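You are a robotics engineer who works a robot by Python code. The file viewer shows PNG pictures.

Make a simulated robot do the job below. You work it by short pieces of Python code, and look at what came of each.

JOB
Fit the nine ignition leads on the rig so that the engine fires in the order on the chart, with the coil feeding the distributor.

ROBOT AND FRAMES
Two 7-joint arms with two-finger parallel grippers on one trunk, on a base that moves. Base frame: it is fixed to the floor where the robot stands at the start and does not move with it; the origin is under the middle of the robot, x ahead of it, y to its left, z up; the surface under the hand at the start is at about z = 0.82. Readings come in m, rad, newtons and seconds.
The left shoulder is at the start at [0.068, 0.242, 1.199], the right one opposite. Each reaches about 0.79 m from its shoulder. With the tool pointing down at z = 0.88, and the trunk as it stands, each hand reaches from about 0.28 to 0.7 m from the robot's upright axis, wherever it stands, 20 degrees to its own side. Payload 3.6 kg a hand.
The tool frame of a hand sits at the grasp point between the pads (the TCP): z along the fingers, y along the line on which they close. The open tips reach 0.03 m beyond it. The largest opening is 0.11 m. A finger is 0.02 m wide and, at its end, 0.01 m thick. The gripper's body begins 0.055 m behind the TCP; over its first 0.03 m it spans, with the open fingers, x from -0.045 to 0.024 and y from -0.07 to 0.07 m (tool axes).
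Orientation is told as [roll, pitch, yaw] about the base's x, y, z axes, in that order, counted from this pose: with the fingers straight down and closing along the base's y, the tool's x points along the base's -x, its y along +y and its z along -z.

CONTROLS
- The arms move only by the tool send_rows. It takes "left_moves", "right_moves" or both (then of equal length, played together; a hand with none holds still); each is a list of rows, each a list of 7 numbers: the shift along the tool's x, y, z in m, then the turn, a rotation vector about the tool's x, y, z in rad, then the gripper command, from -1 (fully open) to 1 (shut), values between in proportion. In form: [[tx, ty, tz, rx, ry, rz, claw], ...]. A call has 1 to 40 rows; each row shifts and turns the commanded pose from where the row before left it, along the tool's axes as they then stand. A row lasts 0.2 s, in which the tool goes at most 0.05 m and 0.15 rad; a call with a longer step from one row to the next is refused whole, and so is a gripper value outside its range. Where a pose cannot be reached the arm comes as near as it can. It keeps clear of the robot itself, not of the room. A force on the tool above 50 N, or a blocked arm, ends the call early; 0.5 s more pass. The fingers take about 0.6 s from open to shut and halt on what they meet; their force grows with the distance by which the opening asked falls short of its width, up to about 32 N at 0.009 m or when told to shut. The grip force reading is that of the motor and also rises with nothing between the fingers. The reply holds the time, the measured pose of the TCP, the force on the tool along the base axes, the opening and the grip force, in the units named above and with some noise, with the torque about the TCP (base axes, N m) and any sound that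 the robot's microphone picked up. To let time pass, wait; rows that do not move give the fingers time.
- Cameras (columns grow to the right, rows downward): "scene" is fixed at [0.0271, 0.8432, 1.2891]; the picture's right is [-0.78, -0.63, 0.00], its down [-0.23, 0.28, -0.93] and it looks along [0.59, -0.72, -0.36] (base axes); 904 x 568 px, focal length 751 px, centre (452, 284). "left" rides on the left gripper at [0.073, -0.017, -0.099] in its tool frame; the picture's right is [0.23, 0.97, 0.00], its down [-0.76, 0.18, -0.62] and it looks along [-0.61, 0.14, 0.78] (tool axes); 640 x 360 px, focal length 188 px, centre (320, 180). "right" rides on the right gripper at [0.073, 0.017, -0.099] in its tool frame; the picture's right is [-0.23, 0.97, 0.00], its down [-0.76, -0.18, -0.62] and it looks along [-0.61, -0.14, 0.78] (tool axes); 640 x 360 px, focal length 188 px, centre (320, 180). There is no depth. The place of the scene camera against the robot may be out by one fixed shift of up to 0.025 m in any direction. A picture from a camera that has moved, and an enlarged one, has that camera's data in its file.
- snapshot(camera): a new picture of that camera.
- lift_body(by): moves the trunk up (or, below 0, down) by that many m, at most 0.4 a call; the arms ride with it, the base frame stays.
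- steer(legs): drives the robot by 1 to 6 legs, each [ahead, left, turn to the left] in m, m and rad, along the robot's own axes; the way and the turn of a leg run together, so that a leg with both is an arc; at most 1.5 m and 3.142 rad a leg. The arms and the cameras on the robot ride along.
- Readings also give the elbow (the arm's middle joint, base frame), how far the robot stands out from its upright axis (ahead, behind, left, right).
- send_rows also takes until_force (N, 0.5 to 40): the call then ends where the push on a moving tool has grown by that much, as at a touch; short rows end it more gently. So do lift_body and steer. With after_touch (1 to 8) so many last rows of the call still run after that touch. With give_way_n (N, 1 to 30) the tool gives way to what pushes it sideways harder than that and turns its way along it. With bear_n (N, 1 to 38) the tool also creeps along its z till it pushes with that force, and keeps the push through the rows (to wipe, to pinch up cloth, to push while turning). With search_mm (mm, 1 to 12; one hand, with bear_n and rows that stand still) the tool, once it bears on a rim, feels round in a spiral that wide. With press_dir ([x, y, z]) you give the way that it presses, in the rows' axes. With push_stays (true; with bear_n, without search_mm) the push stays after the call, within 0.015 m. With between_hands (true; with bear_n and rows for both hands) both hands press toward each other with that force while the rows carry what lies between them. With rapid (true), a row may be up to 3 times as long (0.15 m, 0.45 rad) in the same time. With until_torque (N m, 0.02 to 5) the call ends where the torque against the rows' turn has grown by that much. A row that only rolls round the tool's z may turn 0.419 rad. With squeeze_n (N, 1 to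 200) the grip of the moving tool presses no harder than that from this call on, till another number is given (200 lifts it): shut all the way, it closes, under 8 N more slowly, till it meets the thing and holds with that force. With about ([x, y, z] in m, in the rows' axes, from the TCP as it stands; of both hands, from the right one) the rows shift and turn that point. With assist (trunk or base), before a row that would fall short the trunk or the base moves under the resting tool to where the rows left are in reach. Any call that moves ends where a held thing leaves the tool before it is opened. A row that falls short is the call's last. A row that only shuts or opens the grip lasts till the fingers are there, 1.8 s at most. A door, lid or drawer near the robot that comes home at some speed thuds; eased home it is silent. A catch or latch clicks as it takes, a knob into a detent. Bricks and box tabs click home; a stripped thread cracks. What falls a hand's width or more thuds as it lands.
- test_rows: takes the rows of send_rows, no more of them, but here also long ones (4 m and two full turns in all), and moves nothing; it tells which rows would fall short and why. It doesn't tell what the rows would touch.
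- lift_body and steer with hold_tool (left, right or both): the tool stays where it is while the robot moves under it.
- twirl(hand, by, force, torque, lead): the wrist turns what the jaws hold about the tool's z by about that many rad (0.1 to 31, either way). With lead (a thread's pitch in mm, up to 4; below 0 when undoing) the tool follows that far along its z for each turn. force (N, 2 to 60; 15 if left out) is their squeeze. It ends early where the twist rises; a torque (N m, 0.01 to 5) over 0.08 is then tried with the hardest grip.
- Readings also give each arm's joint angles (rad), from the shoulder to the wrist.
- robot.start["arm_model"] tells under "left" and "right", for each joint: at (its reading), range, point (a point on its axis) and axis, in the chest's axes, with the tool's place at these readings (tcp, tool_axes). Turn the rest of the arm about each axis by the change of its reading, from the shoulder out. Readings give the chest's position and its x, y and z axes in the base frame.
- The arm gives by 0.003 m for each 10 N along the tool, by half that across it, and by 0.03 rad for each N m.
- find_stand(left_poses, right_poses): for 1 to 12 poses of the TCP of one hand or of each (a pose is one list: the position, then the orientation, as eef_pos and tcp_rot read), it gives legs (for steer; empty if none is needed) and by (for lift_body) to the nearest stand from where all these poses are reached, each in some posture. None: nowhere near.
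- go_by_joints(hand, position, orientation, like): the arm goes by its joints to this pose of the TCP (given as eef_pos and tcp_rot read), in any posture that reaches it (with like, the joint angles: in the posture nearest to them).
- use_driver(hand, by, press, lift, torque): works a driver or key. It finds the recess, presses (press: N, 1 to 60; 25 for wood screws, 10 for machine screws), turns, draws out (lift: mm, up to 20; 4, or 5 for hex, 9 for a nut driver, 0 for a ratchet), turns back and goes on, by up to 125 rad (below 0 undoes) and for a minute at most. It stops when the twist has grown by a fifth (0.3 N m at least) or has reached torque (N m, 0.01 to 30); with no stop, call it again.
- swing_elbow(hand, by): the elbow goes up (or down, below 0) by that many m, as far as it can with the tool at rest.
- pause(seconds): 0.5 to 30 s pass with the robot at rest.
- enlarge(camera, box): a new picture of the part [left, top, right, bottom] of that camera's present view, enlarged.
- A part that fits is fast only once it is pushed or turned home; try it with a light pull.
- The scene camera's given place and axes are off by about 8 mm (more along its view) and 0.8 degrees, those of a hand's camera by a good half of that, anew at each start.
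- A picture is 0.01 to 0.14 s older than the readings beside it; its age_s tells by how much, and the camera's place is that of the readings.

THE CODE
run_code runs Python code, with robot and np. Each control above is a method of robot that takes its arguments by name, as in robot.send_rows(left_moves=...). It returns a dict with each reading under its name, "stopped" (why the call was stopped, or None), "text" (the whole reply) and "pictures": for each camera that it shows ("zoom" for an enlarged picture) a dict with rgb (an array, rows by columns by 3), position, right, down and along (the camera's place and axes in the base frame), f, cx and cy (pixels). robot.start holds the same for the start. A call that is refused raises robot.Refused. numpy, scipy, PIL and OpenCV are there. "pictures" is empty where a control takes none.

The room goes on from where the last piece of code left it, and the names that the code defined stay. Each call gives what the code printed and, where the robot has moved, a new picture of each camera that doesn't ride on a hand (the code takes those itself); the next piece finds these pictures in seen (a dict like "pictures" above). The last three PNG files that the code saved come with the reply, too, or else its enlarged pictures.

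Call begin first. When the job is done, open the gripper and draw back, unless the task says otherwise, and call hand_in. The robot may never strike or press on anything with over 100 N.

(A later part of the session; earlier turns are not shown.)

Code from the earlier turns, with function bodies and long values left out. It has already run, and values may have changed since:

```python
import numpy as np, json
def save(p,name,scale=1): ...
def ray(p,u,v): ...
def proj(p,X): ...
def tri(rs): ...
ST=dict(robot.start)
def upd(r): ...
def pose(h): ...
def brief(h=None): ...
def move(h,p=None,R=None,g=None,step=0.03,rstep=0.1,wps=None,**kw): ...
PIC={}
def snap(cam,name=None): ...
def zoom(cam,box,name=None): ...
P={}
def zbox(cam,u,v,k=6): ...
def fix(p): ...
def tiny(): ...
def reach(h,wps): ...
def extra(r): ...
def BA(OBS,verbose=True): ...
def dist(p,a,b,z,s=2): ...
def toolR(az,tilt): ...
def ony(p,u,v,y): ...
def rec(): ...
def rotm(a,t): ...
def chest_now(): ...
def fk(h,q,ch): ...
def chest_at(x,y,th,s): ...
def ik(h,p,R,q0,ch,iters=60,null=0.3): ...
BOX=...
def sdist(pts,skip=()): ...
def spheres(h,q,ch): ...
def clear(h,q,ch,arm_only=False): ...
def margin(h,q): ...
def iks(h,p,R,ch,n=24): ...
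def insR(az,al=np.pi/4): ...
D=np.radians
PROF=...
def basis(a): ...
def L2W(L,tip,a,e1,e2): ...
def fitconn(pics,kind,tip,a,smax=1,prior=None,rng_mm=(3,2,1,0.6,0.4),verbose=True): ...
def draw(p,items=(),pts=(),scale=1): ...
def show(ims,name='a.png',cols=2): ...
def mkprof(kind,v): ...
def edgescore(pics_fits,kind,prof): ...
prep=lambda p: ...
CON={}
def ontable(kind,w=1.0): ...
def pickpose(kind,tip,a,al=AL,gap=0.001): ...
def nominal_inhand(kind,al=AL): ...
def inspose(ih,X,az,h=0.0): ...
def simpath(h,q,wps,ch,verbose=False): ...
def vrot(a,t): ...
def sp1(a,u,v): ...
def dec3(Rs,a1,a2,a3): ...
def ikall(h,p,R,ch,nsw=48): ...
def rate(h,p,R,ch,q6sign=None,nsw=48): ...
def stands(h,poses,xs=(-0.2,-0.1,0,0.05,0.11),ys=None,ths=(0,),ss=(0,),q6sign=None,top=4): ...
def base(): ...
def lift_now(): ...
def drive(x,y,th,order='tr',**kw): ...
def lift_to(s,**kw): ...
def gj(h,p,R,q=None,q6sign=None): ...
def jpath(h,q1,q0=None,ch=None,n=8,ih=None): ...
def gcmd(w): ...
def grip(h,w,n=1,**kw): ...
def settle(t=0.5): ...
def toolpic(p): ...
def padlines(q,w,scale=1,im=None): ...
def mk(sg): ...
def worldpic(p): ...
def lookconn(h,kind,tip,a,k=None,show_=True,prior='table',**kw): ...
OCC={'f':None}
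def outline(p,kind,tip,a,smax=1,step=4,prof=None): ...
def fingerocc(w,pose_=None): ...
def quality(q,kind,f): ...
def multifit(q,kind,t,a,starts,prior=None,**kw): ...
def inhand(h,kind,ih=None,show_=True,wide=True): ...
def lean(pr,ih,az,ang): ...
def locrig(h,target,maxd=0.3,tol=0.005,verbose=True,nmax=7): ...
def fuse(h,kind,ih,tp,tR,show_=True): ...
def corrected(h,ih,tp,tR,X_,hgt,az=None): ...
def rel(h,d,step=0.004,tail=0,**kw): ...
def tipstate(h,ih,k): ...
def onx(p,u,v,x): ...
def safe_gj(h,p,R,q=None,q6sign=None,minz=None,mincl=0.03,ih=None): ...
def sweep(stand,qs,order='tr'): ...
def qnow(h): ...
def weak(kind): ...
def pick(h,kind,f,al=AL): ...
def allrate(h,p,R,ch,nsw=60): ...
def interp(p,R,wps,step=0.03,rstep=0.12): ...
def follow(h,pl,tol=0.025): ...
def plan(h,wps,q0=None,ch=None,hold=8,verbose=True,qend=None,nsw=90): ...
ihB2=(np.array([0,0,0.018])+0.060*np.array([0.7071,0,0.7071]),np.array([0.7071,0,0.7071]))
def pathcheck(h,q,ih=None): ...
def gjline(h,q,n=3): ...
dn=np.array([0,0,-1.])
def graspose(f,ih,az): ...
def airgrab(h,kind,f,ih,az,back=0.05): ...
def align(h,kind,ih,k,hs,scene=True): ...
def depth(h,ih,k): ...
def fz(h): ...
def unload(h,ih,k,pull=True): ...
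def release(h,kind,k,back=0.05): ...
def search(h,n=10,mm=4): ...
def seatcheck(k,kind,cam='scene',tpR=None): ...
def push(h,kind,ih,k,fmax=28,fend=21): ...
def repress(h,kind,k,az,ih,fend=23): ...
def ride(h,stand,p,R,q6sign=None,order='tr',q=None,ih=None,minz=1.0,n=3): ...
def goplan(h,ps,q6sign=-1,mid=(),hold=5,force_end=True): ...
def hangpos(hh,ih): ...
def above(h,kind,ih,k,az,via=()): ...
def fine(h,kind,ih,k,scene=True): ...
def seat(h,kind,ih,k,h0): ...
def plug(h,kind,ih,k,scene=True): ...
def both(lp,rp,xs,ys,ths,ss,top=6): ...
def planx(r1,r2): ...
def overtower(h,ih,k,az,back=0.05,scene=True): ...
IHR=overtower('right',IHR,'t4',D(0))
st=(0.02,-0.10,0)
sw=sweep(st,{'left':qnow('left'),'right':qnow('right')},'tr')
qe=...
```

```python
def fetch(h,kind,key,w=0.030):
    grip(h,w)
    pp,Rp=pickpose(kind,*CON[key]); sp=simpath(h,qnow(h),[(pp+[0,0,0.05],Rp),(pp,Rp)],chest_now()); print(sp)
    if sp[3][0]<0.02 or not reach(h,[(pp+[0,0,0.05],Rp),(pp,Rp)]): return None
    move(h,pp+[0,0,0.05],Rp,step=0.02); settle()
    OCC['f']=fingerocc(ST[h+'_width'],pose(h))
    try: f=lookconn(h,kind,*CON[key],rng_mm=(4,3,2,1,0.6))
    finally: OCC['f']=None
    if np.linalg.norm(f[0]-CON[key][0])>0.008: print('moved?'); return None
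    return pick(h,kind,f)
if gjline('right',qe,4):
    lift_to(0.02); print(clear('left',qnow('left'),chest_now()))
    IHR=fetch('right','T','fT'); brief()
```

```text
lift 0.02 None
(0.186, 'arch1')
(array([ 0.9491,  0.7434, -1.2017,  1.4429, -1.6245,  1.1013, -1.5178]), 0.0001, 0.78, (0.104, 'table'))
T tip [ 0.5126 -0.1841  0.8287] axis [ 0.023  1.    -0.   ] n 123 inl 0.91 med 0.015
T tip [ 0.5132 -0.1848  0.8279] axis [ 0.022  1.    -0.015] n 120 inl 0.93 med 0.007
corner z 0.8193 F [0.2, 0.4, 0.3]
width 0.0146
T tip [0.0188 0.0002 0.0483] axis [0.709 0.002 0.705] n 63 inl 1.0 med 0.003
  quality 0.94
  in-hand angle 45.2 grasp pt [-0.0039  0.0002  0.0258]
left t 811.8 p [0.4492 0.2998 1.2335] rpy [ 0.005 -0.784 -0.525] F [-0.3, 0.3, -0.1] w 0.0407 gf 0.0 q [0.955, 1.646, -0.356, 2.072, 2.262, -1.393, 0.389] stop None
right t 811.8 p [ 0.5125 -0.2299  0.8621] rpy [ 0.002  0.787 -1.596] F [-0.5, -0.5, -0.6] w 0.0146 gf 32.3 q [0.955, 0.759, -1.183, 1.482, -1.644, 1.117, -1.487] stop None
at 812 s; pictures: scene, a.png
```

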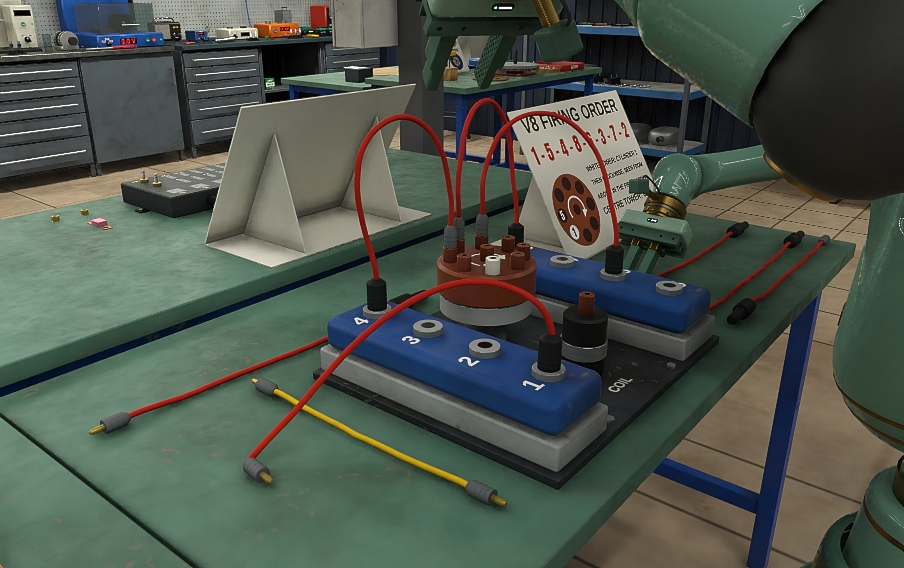

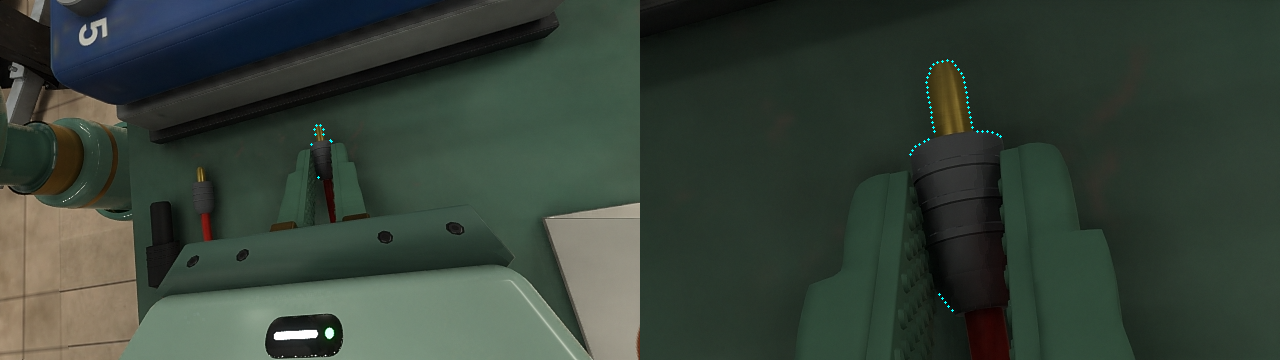

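```python
p0,Rc=pose('right')
wps=[(p0+[0,0,0.10],Rc),(np.array([0.53,-0.30,1.15]),Rc)]
if reach('right',wps): move('right',wps=wps,step=0.02)
lift_to(0.27)
tg=lean(inspose(IHR,(0.48,-0.20,1.60),D(10)),IHR,D(90),D(25))
qe=rate('right',*tg,chest_now(),-1)[1]; pc=pathcheck('right',qe,IHR); print(qe,pc); jpath('right',qe,ih=IHR,n=4)
if pc[0]>1.35 and pc[1][0]>0.2: gjline('right',qe,5)
for az in(-10,-25):
    print(az); both([inspose(ihB2,P['w3'],D(-85),-0.04)],[inspose(IHR,P['t3'],D(az),-0.016),inspose(IHR,(0.52,0.15,1.36),D(az))],(-0.1,-0.05,0,0.05),(0.15,0.22,0.3),(-15,0,15),(0.05,0.12),top=3)
tiny()
```

```text
lift 0.27 None
[ 2.4293  0.3828 -1.6053  1.6474  2.3144 -2.1534  1.5753] (1.379, (0.346, 'A8'), 0.358)
   [ 0.53 -0.3   1.4 ] z [ 0.02  0.7  -0.71] (0.349, 'A8') tip [ 0.531 -0.253  1.379] [ 0.03  1.   -0.  ]
   [ 0.553 -0.169  1.63 ] z [0.24 0.97 0.05] (0.391, 'A8') tip [ 0.572 -0.125  1.65 ] [0.45 0.58 0.68]
   [ 0.584 -0.151  1.768] z [0.64 0.66 0.39] (0.48, 'A6b') tip [ 0.628 -0.132  1.785] [ 0.97 -0.01  0.23]
   [ 0.576 -0.147  1.715] z [ 0.93  0.32 -0.17] (0.484, 'A8') tip [ 0.621 -0.142  1.691] [ 0.68 -0.16 -0.71]
   [ 0.459 -0.183  1.645] z [ 0.7  -0.19 -0.69] (0.475, 'A6b') tip [ 0.48 -0.2   1.6 ] [ 0.   -0.42 -0.91]
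-10
(0.41, (0.05, 0.3, -15, 0.05), [(0.41, 0.41, 0.04), (0.56, 0.49, 0.057), (0.81, 0.6, 0.226)])
(0.41, (0.05, 0.3, -15, 0.12), [(0.41, 0.38, 0.042), (0.62, 0.63, 0.062), (0.96, 0.74, 0.301)])
(0.4, (0.05, 0.22, -15, 0.12), [(0.4, 0.42, 0.04), (0.53, 0.52, 0.053), (0.71, 0.51, 0.3)])
-25
(0.41, (0.05, 0.3, -15, 0.05), [(0.41, 0.41, 0.04), (0.53, 0.43, 0.061), (0.79, 0.58, 0.272)])
(0.41, (0.05, 0.3, -15, 0.12), [(0.41, 0.38, 0.042), (0.6, 0.56, 0.061), (0.82, 0.61, 0.296)])
(0.4, (0.05, 0.22, -15, 0.12), [(0.4, 0.42, 0.04), (0.48, 0.43, 0.048), (0.56, 0.37, 0.295)])
at 829 s; pictures: scene, z.png
```

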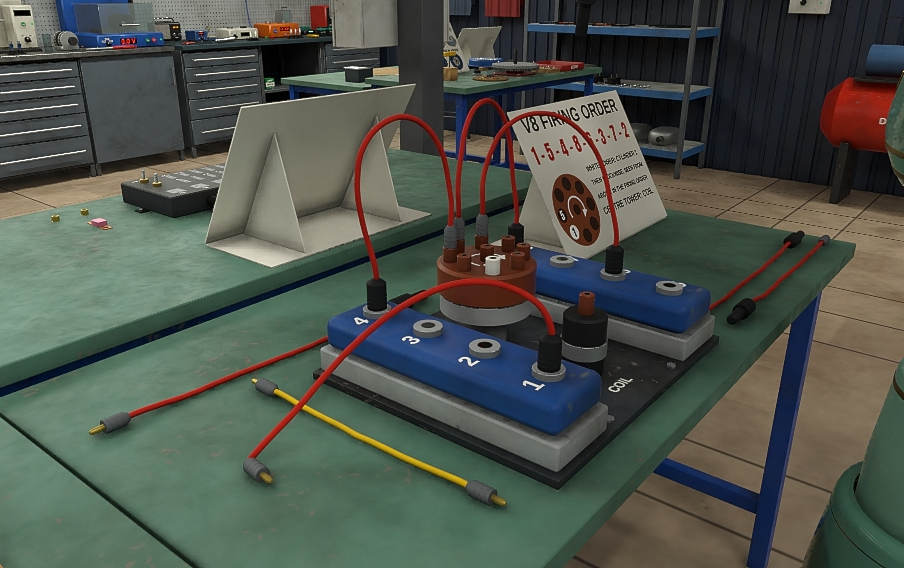

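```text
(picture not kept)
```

```python
st=(0.04,0.29,-13); sw=sweep(st,{'left':qnow('left'),'right':qnow('right')}); print(sw)
if min(sw.values())[0]>0.04:
    drive(*st)
    tg=lean(inspose(IHR,(0.53,0.17,1.55),D(-5)),IHR,D(90),D(15))
    goplan('right',tg)
    goplan('left',inspose(ihB2,(0.54,0.44,1.19),D(-85)))
    lift_to(0.10); grip('left',0.056); settle(20); brief(); print(hangpos('right',IHR))
    pl_=worldpic(snap('left')); S=fix(snap('scene')); save(pl_,'a.png',1.5)
```

```text
{'left': (0.04, 'scam'), 'right': (0.439, 'A6b')}
at 829 s; pictures: none, as the robot has not moved
```

```python
goplan('left',(np.array([0.58,0.22,1.50]),insR(D(-40))))
st=(0.04,0.29,-13); sw=sweep(st,{'left':qnow('left'),'right':qnow('right')}); print(sw)
if min(sw.values())[0]>0.04:
    drive(*st)
    tg=lean(inspose(IHR,(0.53,0.17,1.55),D(-5)),IHR,D(90),D(15))
    goplan('right',tg)
    goplan('left',inspose(ihB2,(0.54,0.44,1.19),D(-85)))
    lift_to(0.10); grip('left',0.056); settle(20); brief(); print(hangpos('right',IHR))
    pl_=worldpic(snap('left')); S=fix(snap('scene')); save(pl_,'a.png',1.5)
```

```text
plan cost 0.6 min margin 0.55 clear (0.265, 'scam') end [ 1.33  0.81 -0.59  1.48  2.02 -1.89  0.42] 0.84
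followed in 1 steps
{'left': (0.136, 'scam'), 'right': (0.439, 'A6b')}
base [ 0.0375  0.3072 -0.233 ] None
plan cost 0.4 min margin 0.53 clear (0.434, 'A4') end [ 2.27  0.19 -1.63  1.53  2.02 -1.89  1.68] 0.59
followed in 1 steps
plan cost 0.8 min margin 0.73 clear (0.125, 'scam') end [ 0.56  0.91 -0.42  1.78  2.08 -1.58 -0.32] 0.73
followed in 1 steps
lift 0.1 None
left t 867.9 p [0.5394 0.4532 1.0871] rpy [-0.001 -0.79  -1.483] F [0.2, -1.5, -0.8] w 0.0559 gf 0.1 q [0.658, 1.079, -0.586, 1.874, 2.117, -1.361, -0.391] stop None
right t 867.9 p [0.509  0.1839 1.4198] rpy [-0.369 -0.772  0.173] F [-0.1, -1.2, 0.0] w 0.0146 gf 32.0 q [2.459, 0.194, -1.745, 1.602, 2.091, -1.773, 1.676] stop None
[0.5297 0.1701 1.3743]
at 869 s; pictures: scene, a.png
```

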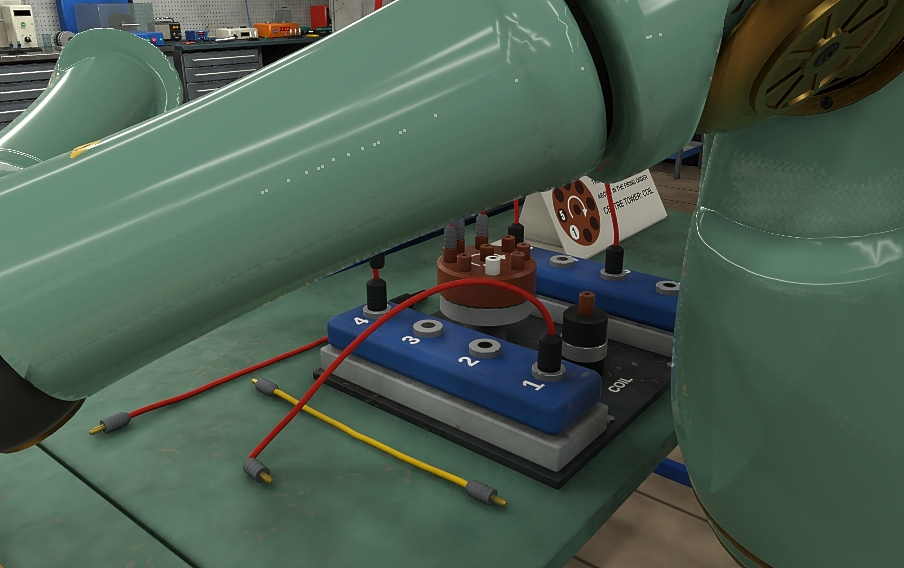

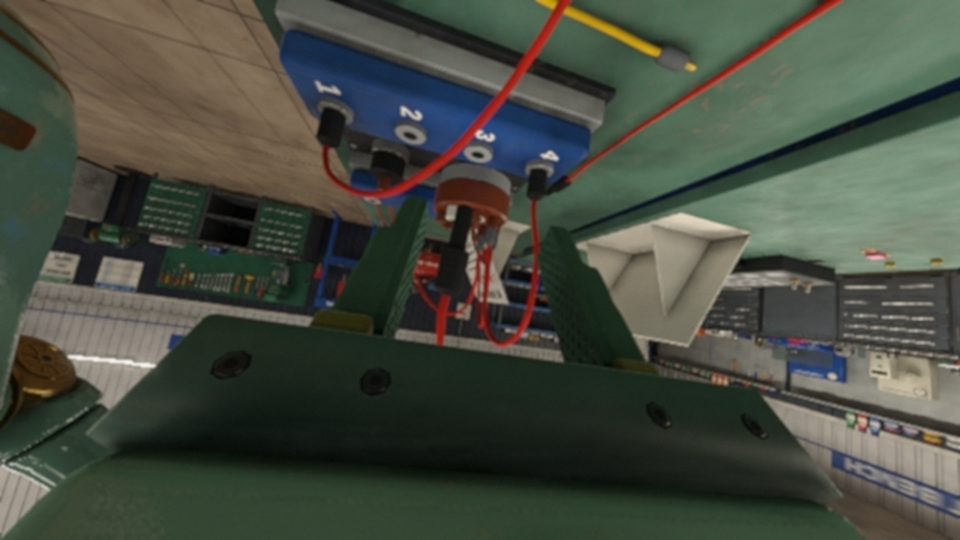

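```python
X_,e=tri([ray(S,377,267),ray(pl_,465/1.5,208/1.5)]); print(X_,e)
def airgrab(h,kind,f,ih,az,back=0.05,wd=0.1):
    u=np.array([np.cos(az),np.sin(az),0]); pg,Rg=graspose(f,ih,az)
    if not reach(h,[(pg-back*u,Rg),(pg,Rg)]): return None
    move(h,pg-back*u,Rg,step=0.02); settle(1)
    OCC['f']=fingerocc(ST[h+'_width'],pose(h))
    try: f2=lookconn(h,kind,*f,prior=lambda t,a: np.r_[(a-f[1])*3,((t-f[0])@u)*1000*wd],rng_mm=(4,3,2,1,0.6))
    finally: OCC['f']=None
    if np.linalg.norm(f2[0]-f[0])>0.012 or quality(PIC['last'],kind,f2)<0.45: print('not as expected',quality(PIC['last'],kind,f2)); return None
    pg,Rg=graspose(f2,ih,az); move(h,pg,Rg,step=0.012); settle()
    grip(h,2*PROF[kind][1][0][1]+0.008); grip(h,0.0); settle(); print('width',ST[h+'_width'])
    return inhand(h,kind,ih)
OCC['f']=fingerocc(ST['left_width'],pose('left')); f=lookconn('left','B',X_,dn,prior=lambda t,a: np.r_[(a-dn)*4,(t-X_)[1]*200],rng_mm=(3,2,1,0.6)); OCC['f']=None
IH=None
if np.linalg.norm(f[0]-X_)<0.008: IH=airgrab('left','B',f,ihB2,D(-85))
if IH is not None:
    ps=inspose(IHR,(0.52,0.10,1.13),D(-10))
    if reach('right',[ps]): move('right',*ps,step=0.02)
    print(clear('right',qnow('right'),chest_now()))
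    goplan('left',inspose(IH,P['w3'],D(-85),0.035),mid=[inspose(IH,(0.555,0.26,0.98),D(-85))]); brief()
    print(simpath('left',qnow('left'),[inspose(IH,P['w3'],D(-85),-0.04)],chest_now()))
```

```text
[0.543  0.3263 1.0218] [0.0003, 0.0003]
B tip [0.5452 0.3265 1.0184] axis [ 0.045  0.008 -0.999] n 150 inl 0.84 med 0.123
B tip [0.5393 0.331  1.0252] axis [ 0.061 -0.336 -0.94 ] n 147 inl 0.51 med 0.198
width 0.0001
B tip [0.0426 0.     0.0685] axis [0.599 0.018 0.8  ] n 105 inl 0.63 med 0.129
  quality 0.83
  in-hand angle 36.8 grasp pt [ 0.0079 -0.001   0.0221]
(0.069, 'A6b')
plan cost 0.5 min margin 0.64 clear (-0.023, 'A4') end [ 1.39  0.55 -1.59  1.53  1.85 -0.94 -0.11] 0.95
plan touches an obstacle
left t 891.4 p [0.5349 0.3658 1.0879] rpy [ 0.071 -1.131 -1.538] F [-0.6, -0.9, 0.1] w 0.0001 gf 24.4 q [0.522, 0.852, -0.508, 1.878, 2.023, -1.084, -0.571] stop None
right t 891.4 p [0.5009 0.1039 1.1781] rpy [ 0.002 -0.795 -0.17 ] F [0.1, -0.9, 0.0] w 0.0146 gf 32.2 q [2.04, 0.508, -1.979, 2.107, 1.36, -1.461, 2.15] stop None
(array([ 0.8561,  0.3838, -0.9522,  1.3953,  1.5352, -1.3009, -0.205 ]), 0.0, 0.68, (0.016, 'arch1'))
at 892 s; pictures: scene, a.png
```

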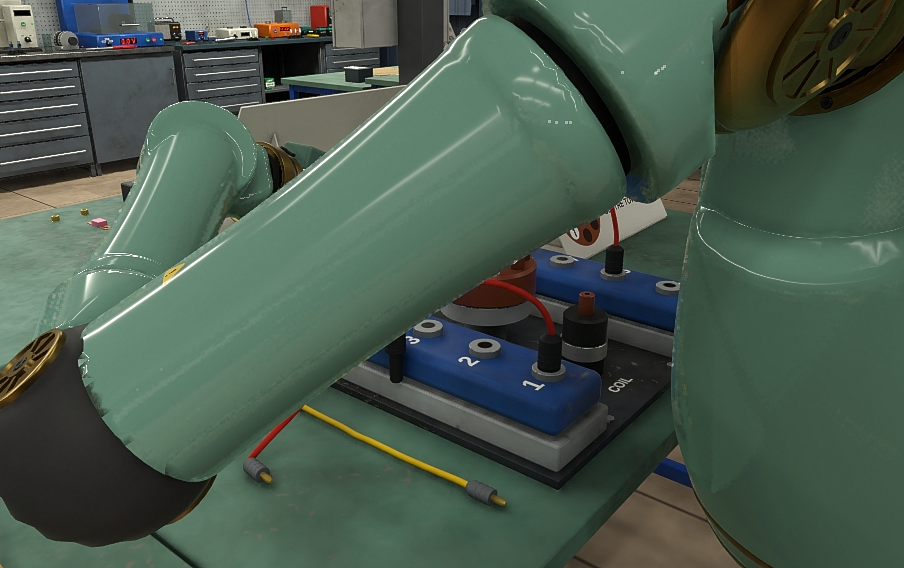

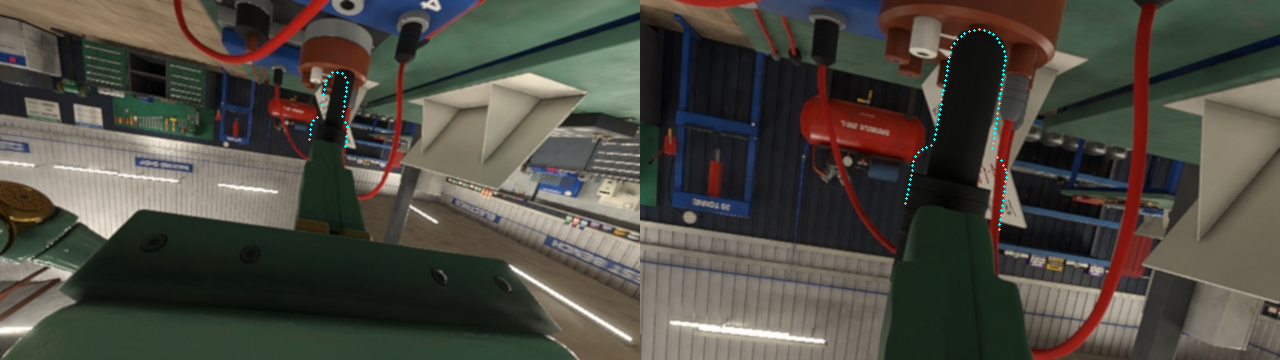

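```python
print(clear('left',qnow('left'),chest_now()),ST['left_elbow'])
rel('left',[0,0.07,0.03],step=0.02); grip('left',0.056)
goplan('left',inspose(ihB2,(0.54,0.45,1.03),D(-85)),force_end=False)
r=upd(robot.swing_elbow(hand='left',by=0.15)); extra(r); brief()
pl_=worldpic(snap('left')); save(pl_,'a.png',1.5)
```

```text
(0.048, 'arch1') [0.3002, 0.7255, 1.1188]
plan cost 0.5 min margin 0.52 clear (0.105, 'arch1') end [ 0.83  1.19 -0.79  1.88  2.2  -1.26 -0.45] 0.63
followed in 1 steps
left t 902.9 p [0.5377 0.4643 1.1036] rpy [ 0.001 -0.791 -1.483] F [-0.6, -0.7, 0.1] w 0.0562 gf 0.1 q [2.206, 1.127, -2.527, 1.874, 2.728, -0.7, -1.077] stop None
right t 902.9 p [0.5014 0.1041 1.1786] rpy [-0.001 -0.793 -0.167] F [0.2, 0.5, -0.9] w 0.0146 gf 32.1 q [2.035, 0.504, -1.986, 2.103, 1.349, -1.456, 2.15] stop None
at 904 s; pictures: scene, a.png
```

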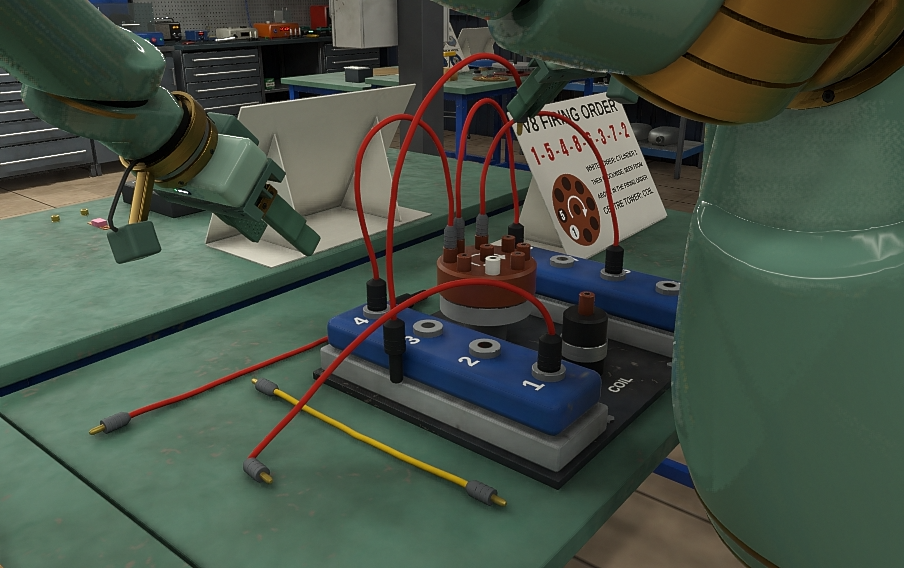

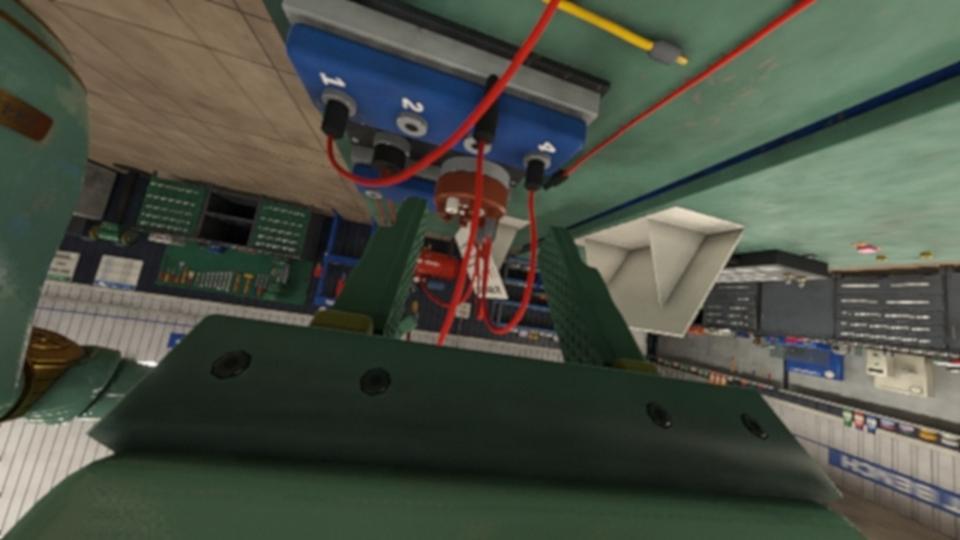

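```python
rel('right',[0.0,0.03,0.20],step=0.012); settle(20)
def stereo(h,kind,X_,a,wa=4,rng=(4,3,2,1,0.6)):
    p=worldpic(snap(h)); c=np.array(X_)-(0.022 if kind=='T' else 0.04)*np.array(a); dist_=np.linalg.norm(c-p['position'])
    k=float(np.clip(360/(p['f']*(0.075 if kind=='T' else 0.12)/dist_),1,6))
    q=worldpic(zoom(h,zbox(h,*proj(p,c),k))); qs=fix(zoom('scene',zbox('scene',*proj(S,c))))
    OCC['f']=fingerocc(ST[h+'_width'],pose(h))
    try:
        f=fitconn([q,qs],kind,X_,a,prior=lambda t,a_: (a_-a)*wa,rng_mm=rng); ql=(round(quality(q,kind,f),2),round(quality(qs,kind,f),2)); print('  quality',ql)
        show([draw(q,[(kind,*f)]),draw(qs,[(kind,*f)])[54:514,302:602]])
    finally: OCC['f']=None
    return f
pl_=worldpic(snap('left')); save(pl_,'a.png',1.5)
```

```text
at 933 s; pictures: scene, a.png
```

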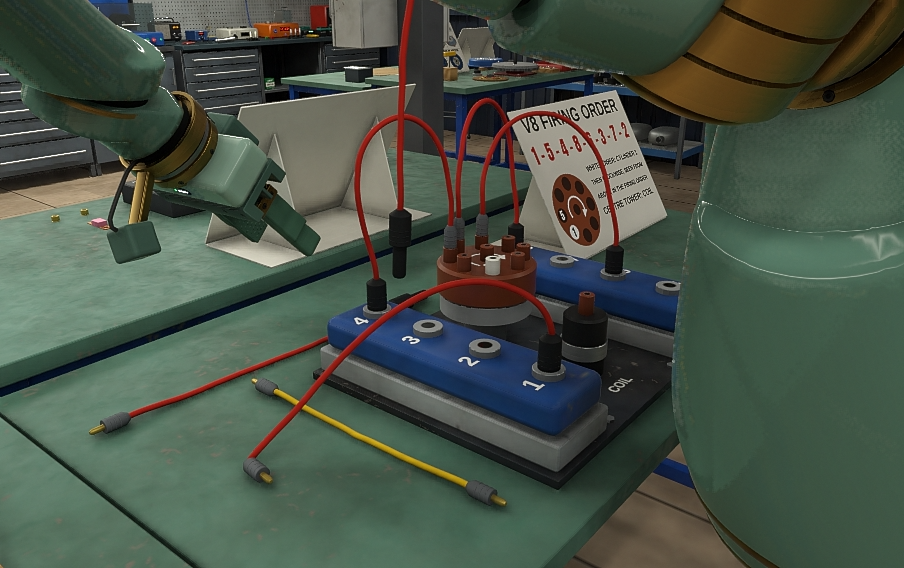

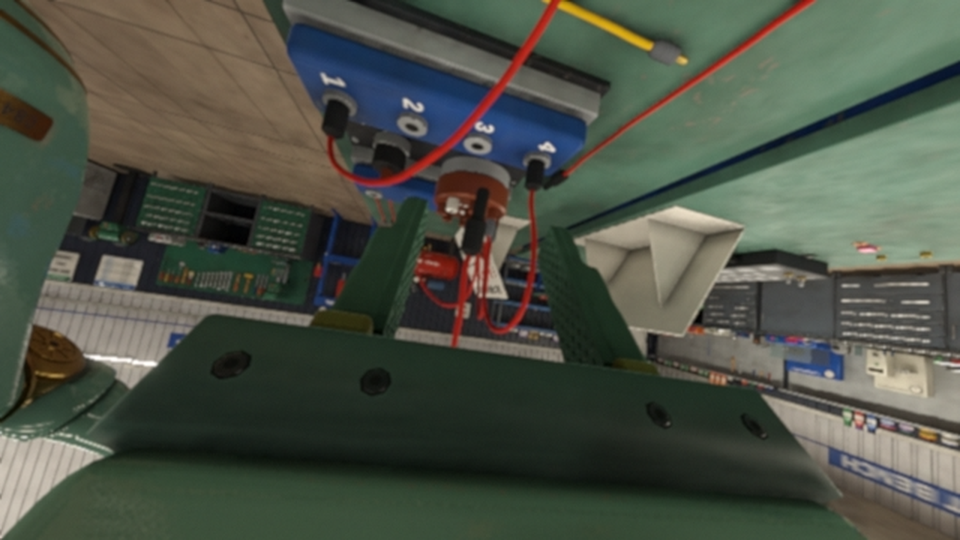

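```python
X_,e=tri([ray(S,399,277),ray(pl_,483/1.5,190/1.5)]); print(X_,e)
def airgrab(h,kind,f,ih,az,back=0.05,scene=True):
    u=np.array([np.cos(az),np.sin(az),0]); pg,Rg=graspose(f,ih,az)
    if not reach(h,[(pg-back*u,Rg),(pg,Rg)]): return None
    move(h,pg-back*u,Rg,step=0.02); settle(1)
    if scene: f2=stereo(h,kind,*f,rng=(3,2,1,0.6))
    else:
        OCC['f']=fingerocc(ST[h+'_width'],pose(h))
        try: f2=lookconn(h,kind,*f,prior=lambda t,a: (a-f[1])*5,rng_mm=(3,2,1,0.6))
        finally: OCC['f']=None
    if np.linalg.norm(f2[0]-f[0])>0.008 or np.linalg.norm(f2[1]-f[1])>0.08: print('not as expected'); return None
    pg,Rg=graspose(f2,ih,az); move(h,pg,Rg,step=0.012); settle()
    dia=2*PROF[kind][1][0][1]; grip(h,dia+0.008); grip(h,0.0); settle(); print('width',ST[h+'_width'])
    if abs(ST[h+'_width']-(dia-0.002))>0.003: print('BAD GRIP'); return None
    return inhand(h,kind,ih)
f=stereo('left','B',X_,dn); IH=None
if np.linalg.norm(f[0]-X_)<0.006 and np.linalg.norm(f[1]-dn)<0.1: IH=airgrab('left','B',f,ihB2,D(-77))
brief()
```

```text
[0.5692 0.2654 0.9872] [0.0005, 0.0005]
B tip [0.5713 0.2576 0.9841] axis [ 0.053 -0.009 -0.999] n 368 inl 0.82 med 0.064
  quality (0.94, 0.96)
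left t 932.1 p [0.5391 0.4623 1.1023] rpy [-0.001 -0.791 -1.481] F [0.6, -0.7, -0.3] w 0.0562 gf 0.1 q [2.21, 1.129, -2.527, 1.876, 2.724, -0.7, -1.072] stop None
right t 932.1 p [0.5029 0.1337 1.378 ] rpy [-0.001 -0.793 -0.167] F [0.6, 0.0, -0.4] w 0.0146 gf 31.9 q [2.382, 0.431, -1.763, 1.833, 1.955, -1.595, 1.843] stop None
at 938 s; pictures: a.png
```

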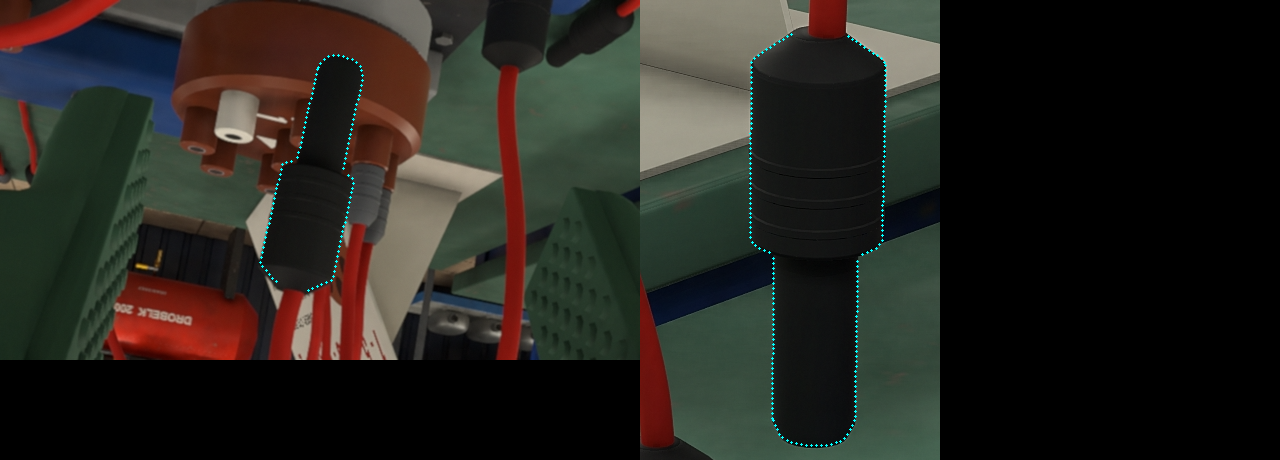

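```python
settle(20); f1=stereo('left','B',f[0],f[1]); settle(0.6); f=stereo('left','B',*f1); IH=None
if np.linalg.norm(f[0]-f1[0])<0.004: IH=airgrab('left','B',f,ihB2,D(-77))
brief()
```

```text
B tip [0.5662 0.2629 0.9855] axis [ 0.051  0.003 -0.999] n 379 inl 0.83 med 0.07
  quality (0.96, 0.97)
B tip [0.567  0.2601 0.9837] axis [ 0.056  0.004 -0.998] n 372 inl 0.87 med 0.055
  quality (0.93, 0.98)
B tip [0.5723 0.256  0.982 ] axis [ 0.055  0.003 -0.998] n 279 inl 0.72 med 0.079
  quality (0.88, 0.69)
width 0.0227
B tip [0.0499 0.0009 0.0532] axis [0.724 0.018 0.689] n 141 inl 0.84 med 0.116
  quality 0.9
  in-hand angle 46.4 grasp pt [ 0.0079 -0.0001  0.0132]
left t 978.4 p [0.5663 0.2668 1.0557] rpy [ 0.073 -0.798 -1.397] F [0.5, -0.7, 0.7] w 0.0227 gf 32.2 q [1.909, 0.543, -2.358, 1.738, 1.916, -0.129, -0.199] stop None
right t 978.4 p [0.5031 0.1336 1.3771] rpy [-0.001 -0.793 -0.167] F [0.0, 0.2, -0.1] w 0.0146 gf 31.8 q [2.389, 0.429, -1.777, 1.833, 1.953, -1.578, 1.84] stop None
at 980 s; pictures: scene, a.png
```

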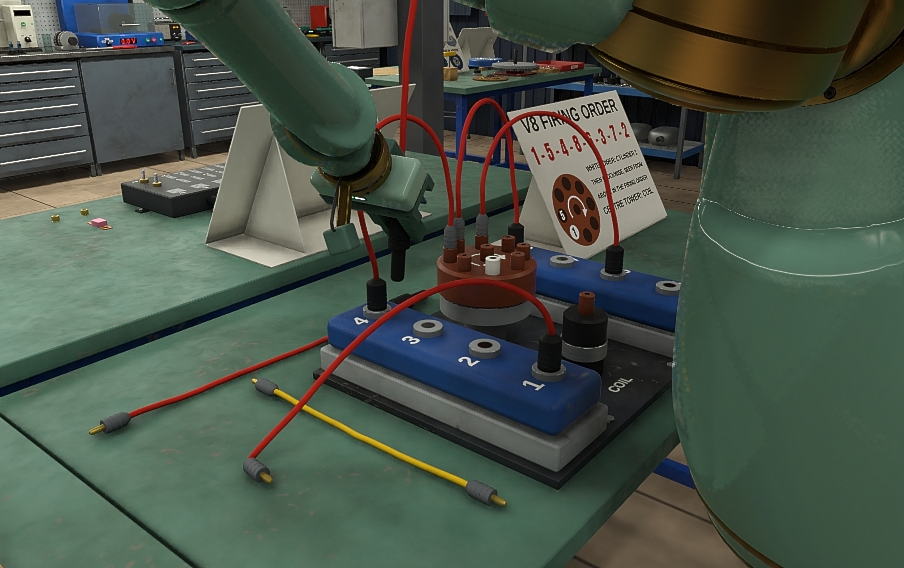

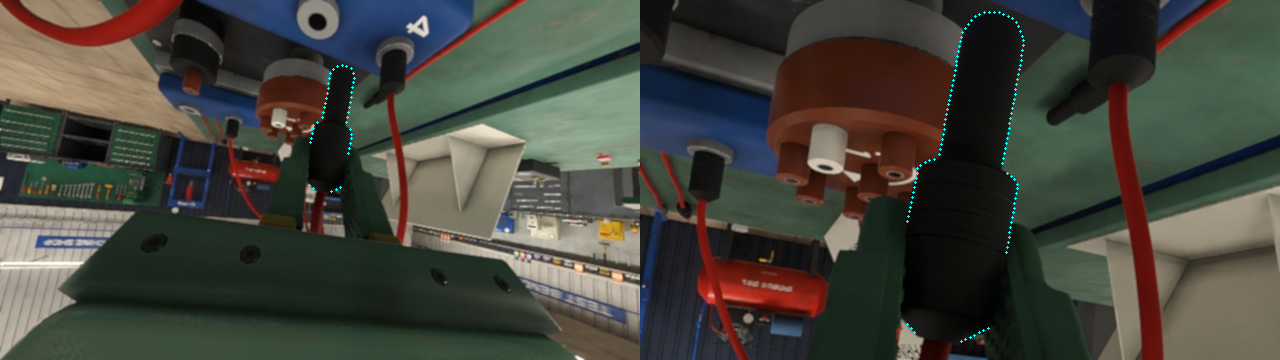

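```python
BOX['A4']=((0.635,0.09,0.8),(0.675,0.28,1.19))
ps=inspose(IHR,(0.52,0.09,1.13),D(-10))
if reach('right',[ps]): move('right',*ps,step=0.02)
ok=goplan('left',inspose(IH,P['w3'],D(-77),0.030)); brief()
print(simpath('left',qnow('left'),[inspose(IH,P['w3'],D(-77),-0.04)],chest_now()))
if ok:
    settle(); IH=inhand('left','B',IH,show_=False)
    (tp,tR),ks=locrig('left','w3'); IHf=fuse('left','B',IH,tp,tR); print(IHf); show([PIC['fuse'],draw(PIC['ih'],[('B',*IH)])])
```

```text
plan cost 0.6 min margin 0.43 clear (-0.0, 'arch1') end [ 1.38  0.6  -1.71  1.6   1.61 -0.57  0.01] 0.86
followed in 1 steps
left t 988.9 p [0.5598 0.2283 1.0185] rpy [-0.034 -0.809 -1.318] F [0.2, -0.3, 0.1] w 0.0227 gf 31.7 q [1.36, 0.6, -1.682, 1.607, 1.604, -0.593, 0.016] stop None
right t 988.9 p [0.4988 0.0933 1.1787] rpy [ 0.001 -0.791 -0.179] F [-0.2, 0.1, -0.3] w 0.0146 gf 32.2 q [2.046, 0.536, -2.0, 2.121, 1.347, -1.447, 2.143] stop None
(array([ 1.2099,  0.5375, -1.6761,  1.4503,  1.5993, -0.4911, -0.1692]), 0.0001, 0.88, (0.005, 'arch1'))
B tip [0.05   0.0007 0.0531] axis [0.729 0.014 0.685] n 141 inl 0.88 med 0.099
  quality 0.92
  in-hand angle 46.8 grasp pt [ 0.0077 -0.0001  0.0134]
    w3 score 0.76 r 1.014 res 0.008 off [-0.0011 -0.0014  0.    ] True
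  locrig ['w3', 't1', 'coil'] d [ 1.5  0.7 -0.8 -0.5  0.5  2. ] maxres 0.1
  fuse: slide 0.18 mm, left over [-0.07  0.07] J [0.27 0.25] quality 0.67
(array([0.05  , 0.0007, 0.0533]), array([0.7289, 0.0141, 0.6845]))
at 990 s; pictures: scene, a.png
```

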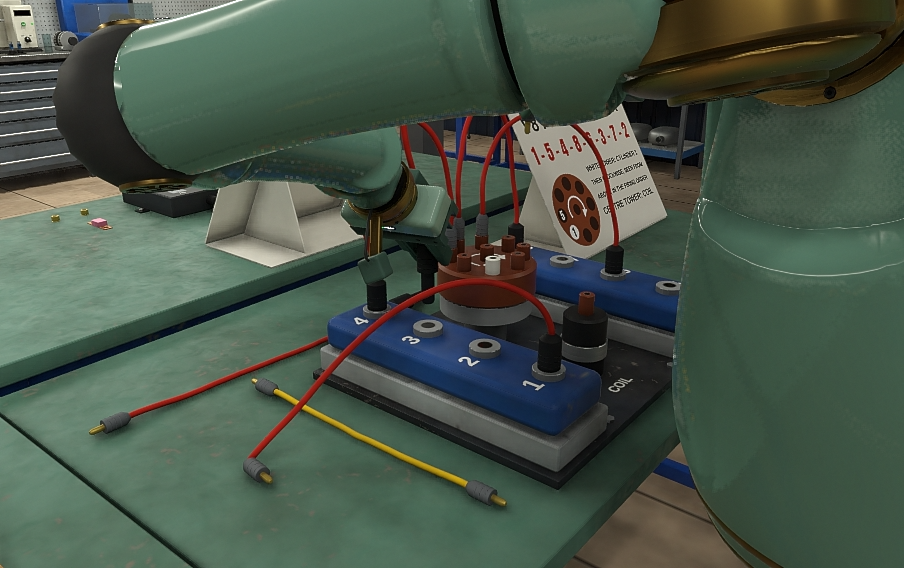

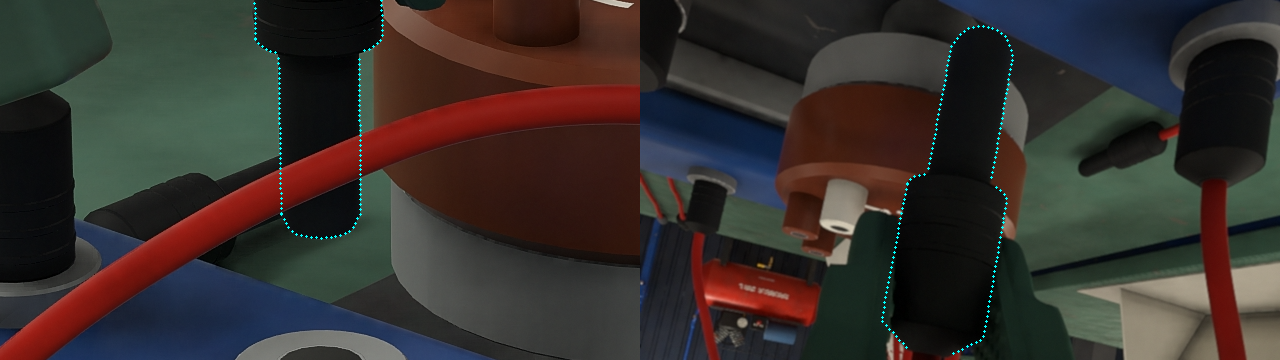

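```python
if plug('left','B',IH,'w3'):
    rel('left',[0.0,0.06,0.08],step=0.02); rel('left',[0.0,0.05,0.16],step=0.03); settle(); im3=seatcheck('w3','B'); show([im3],'b.png')
    IHR=overtower('right',IHR,'t3',D(-12)); brief('right')
```

```text
w3 score 0.76 r 1.014 res 0.008 off [-0.0011 -0.0014  0.    ] True
  locrig ['w3', 't1', 'coil'] d [ 1.5  0.7 -0.8 -0.5  0.5  2. ] maxres 0.1
tip-hole [-0.1 -0.3 30.1] axis [-0.011  0.006 -1.   ]
  fuse: slide 0.18 mm, left over [-0.07  0.08] J [0.27 0.25] quality 0.68
    w3 score 0.68 r 1.015 res 0.007 off [ 0.0004 -0.0009  0.    ] True
  locrig ['w3', 'coil'] d [-0.   0.2 -0.7 -0.5  0.7  1.3] maxres 0.1
tip-hole [-0.7  0.8 14.7] axis [ 0.003  0.003 -1.   ]
    w3 score 0.49 r 0.975 res 0.08 off [-0.0009  0.      0.    ] False
  locrig [] d [0. 0. 0. 0. 0. 0.] maxres None
final tip-hole [-0.  -0.9  9.1] [ 0.006 -0.003 -1.   ]
tip-hole [-0.1  0.4 -8.6] F [-1.3, 0.3, -0.4] T [0.0, 0.11, 0.02] w 0.0227
   d 15.6 F [-3.5, 0.2, 2.8]
   d 22.1 F [-1.8, 0.1, 4.6]
   d 28.0 F [-2.6, 2.1, 9.6]
   d 36.1 F [-2.1, 1.5, 10.3]
  >> heard: snap
   d 40.2 F [-3.2, 2.8, 9.0]
   d 41.0 F [-3.1, 1.6, 12.9]
   d 41.1 F [-3.9, 1.7, 17.1]
   d 41.1 F [-7.0, 4.4, 26.6]
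snap True
tip-hole [ -0.7  -0.3 -40.7] F [-2.6, 1.3, -3.2] T [0.07, 0.11, -0.01] w 0.0222
w3 scene gap mm 0.85 quality 0.86
(array([ 1.5044,  0.5646, -1.9437,  1.6683,  0.8268, -1.145 ,  1.9108]), 0.0001, 0.41, (0.009, 'A6b'))
T tip [0.0185 0.0005 0.0487] axis [0.707 0.013 0.707] n 61 inl 1.0 med 0.009
  quality 1.0
  in-hand angle 45.0 grasp pt [-0.0041  0.0001  0.0261]
    t3 score 0.12 r 1.006 res 0.011 off [0.001  0.0005 0.    ] False
  locrig ['t7', 'tc', 't2', 't1', 't5', 'w7'] d [-0.2 -0.8 -0.4  0.6  0.6  0.1] maxres 0.4
tip-hole [-0.3 -0.4 21.1]
  fuse: slide -0.37 mm, left over [-0.01 -0.06] J [-0.56  0.15] quality 0.59
right t 1022.4 p [0.5684 0.0247 1.0388] rpy [-0.003 -0.788 -0.205] F [-0.6, -0.3, -0.1] w 0.0146 gf 31.5 q [1.703, 0.541, -2.105, 1.737, 0.92, -1.107, 1.984] stop None
at 1022 s; pictures: scene, b.png, a.png
```

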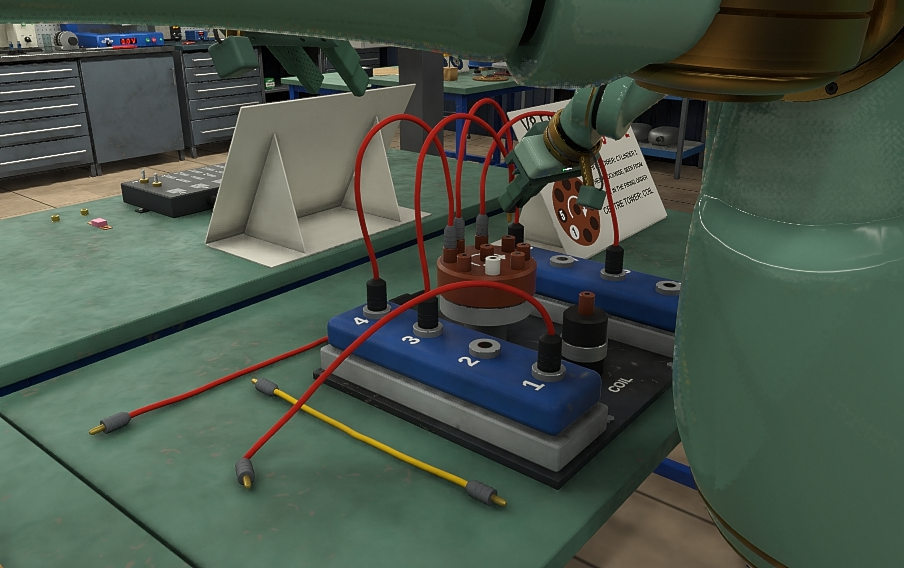

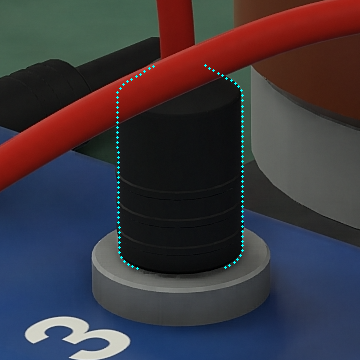

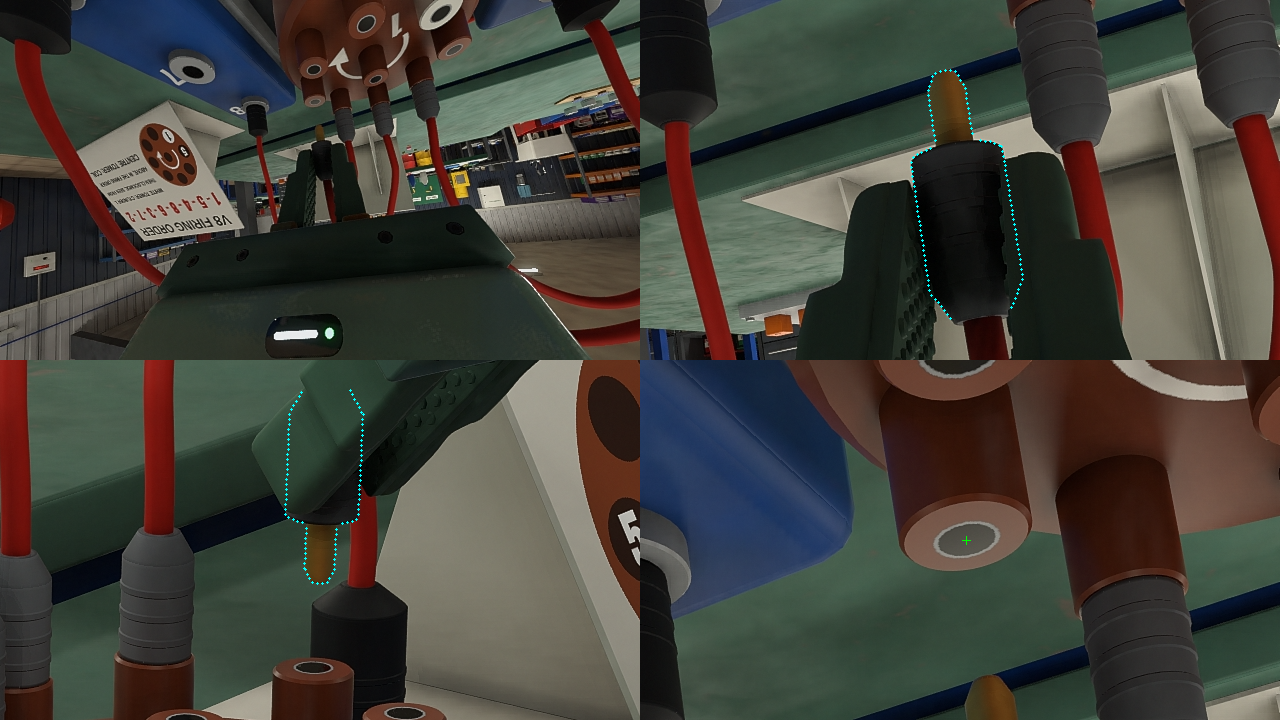

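```python
if plug('right','T',IHR,'t3'):
    rel('right',[-0.07,0.02,0.05],step=0.02); settle(); show([seatcheck('t3','T'),seatcheck('w3','B','right'),seatcheck('w3','B')],cols=3)
```

```text
t3 score 0.12 r 1.006 res 0.011 off [0.001  0.0005 0.    ] False
  locrig ['t7', 'tc', 't2', 't1', 't5', 'w7'] d [-0.2 -0.8 -0.4  0.6  0.7  0.1] maxres 0.4
tip-hole [-0.3 -0.4 21.1] axis [ 0.005  0.011 -1.   ]
  fuse: slide -0.38 mm, left over [-0.01 -0.05] J [-0.56  0.15] quality 0.59
    t3 score 0.06 r 0.914 res 0.2 off [-0.011  -0.0005  0.    ] False
  locrig ['t7', 'tc', 't2', 't1', 'w7'] d [ 0.4 -2.3 -0.8 -0.8 -0.  -2.6] maxres 0.4
tip-hole [ 1.5  0.7 11.4] axis [-0.004  0.005 -1.   ]
    t3 score 0.05 r 0.811 res 0.223 off [-0.0069 -0.0034  0.    ] False
  locrig ['t7', 'tc', 't2', 't1', 'w7'] d [-1.  -0.8 -1.9 -0.4  1.5 -4.2] maxres 0.4
final tip-hole [-0.5 -0.3  7.7] [ 0.002 -0.001 -1.   ]
tip-hole [ 0.2  0.  -3.4] F [1.8, 0.0, 1.3] T [0.0, -0.12, 0.03] w 0.0146
   d 10.1 F [2.3, -0.6, 7.6]
   d 11.3 F [1.7, -0.4, 11.1]
   d 10.2 F [3.4, 0.7, 13.7]
  >> heard: snap
   d 16.1 F [3.1, 0.9, 13.9]
   d 16.2 F [0.5, -2.1, 20.1]
snap True
tip-hole [ -0.1  -1.3 -15.2] F [5.0, 0.2, -2.5] T [0.02, -0.19, 0.03] w 0.0146
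t3 scene gap mm -0.11 quality 0.85
w3 right gap mm 0.3 quality 0.47
w3 scene gap mm 0.83 quality 0.86
at 1039 s; pictures: scene, a.png
```

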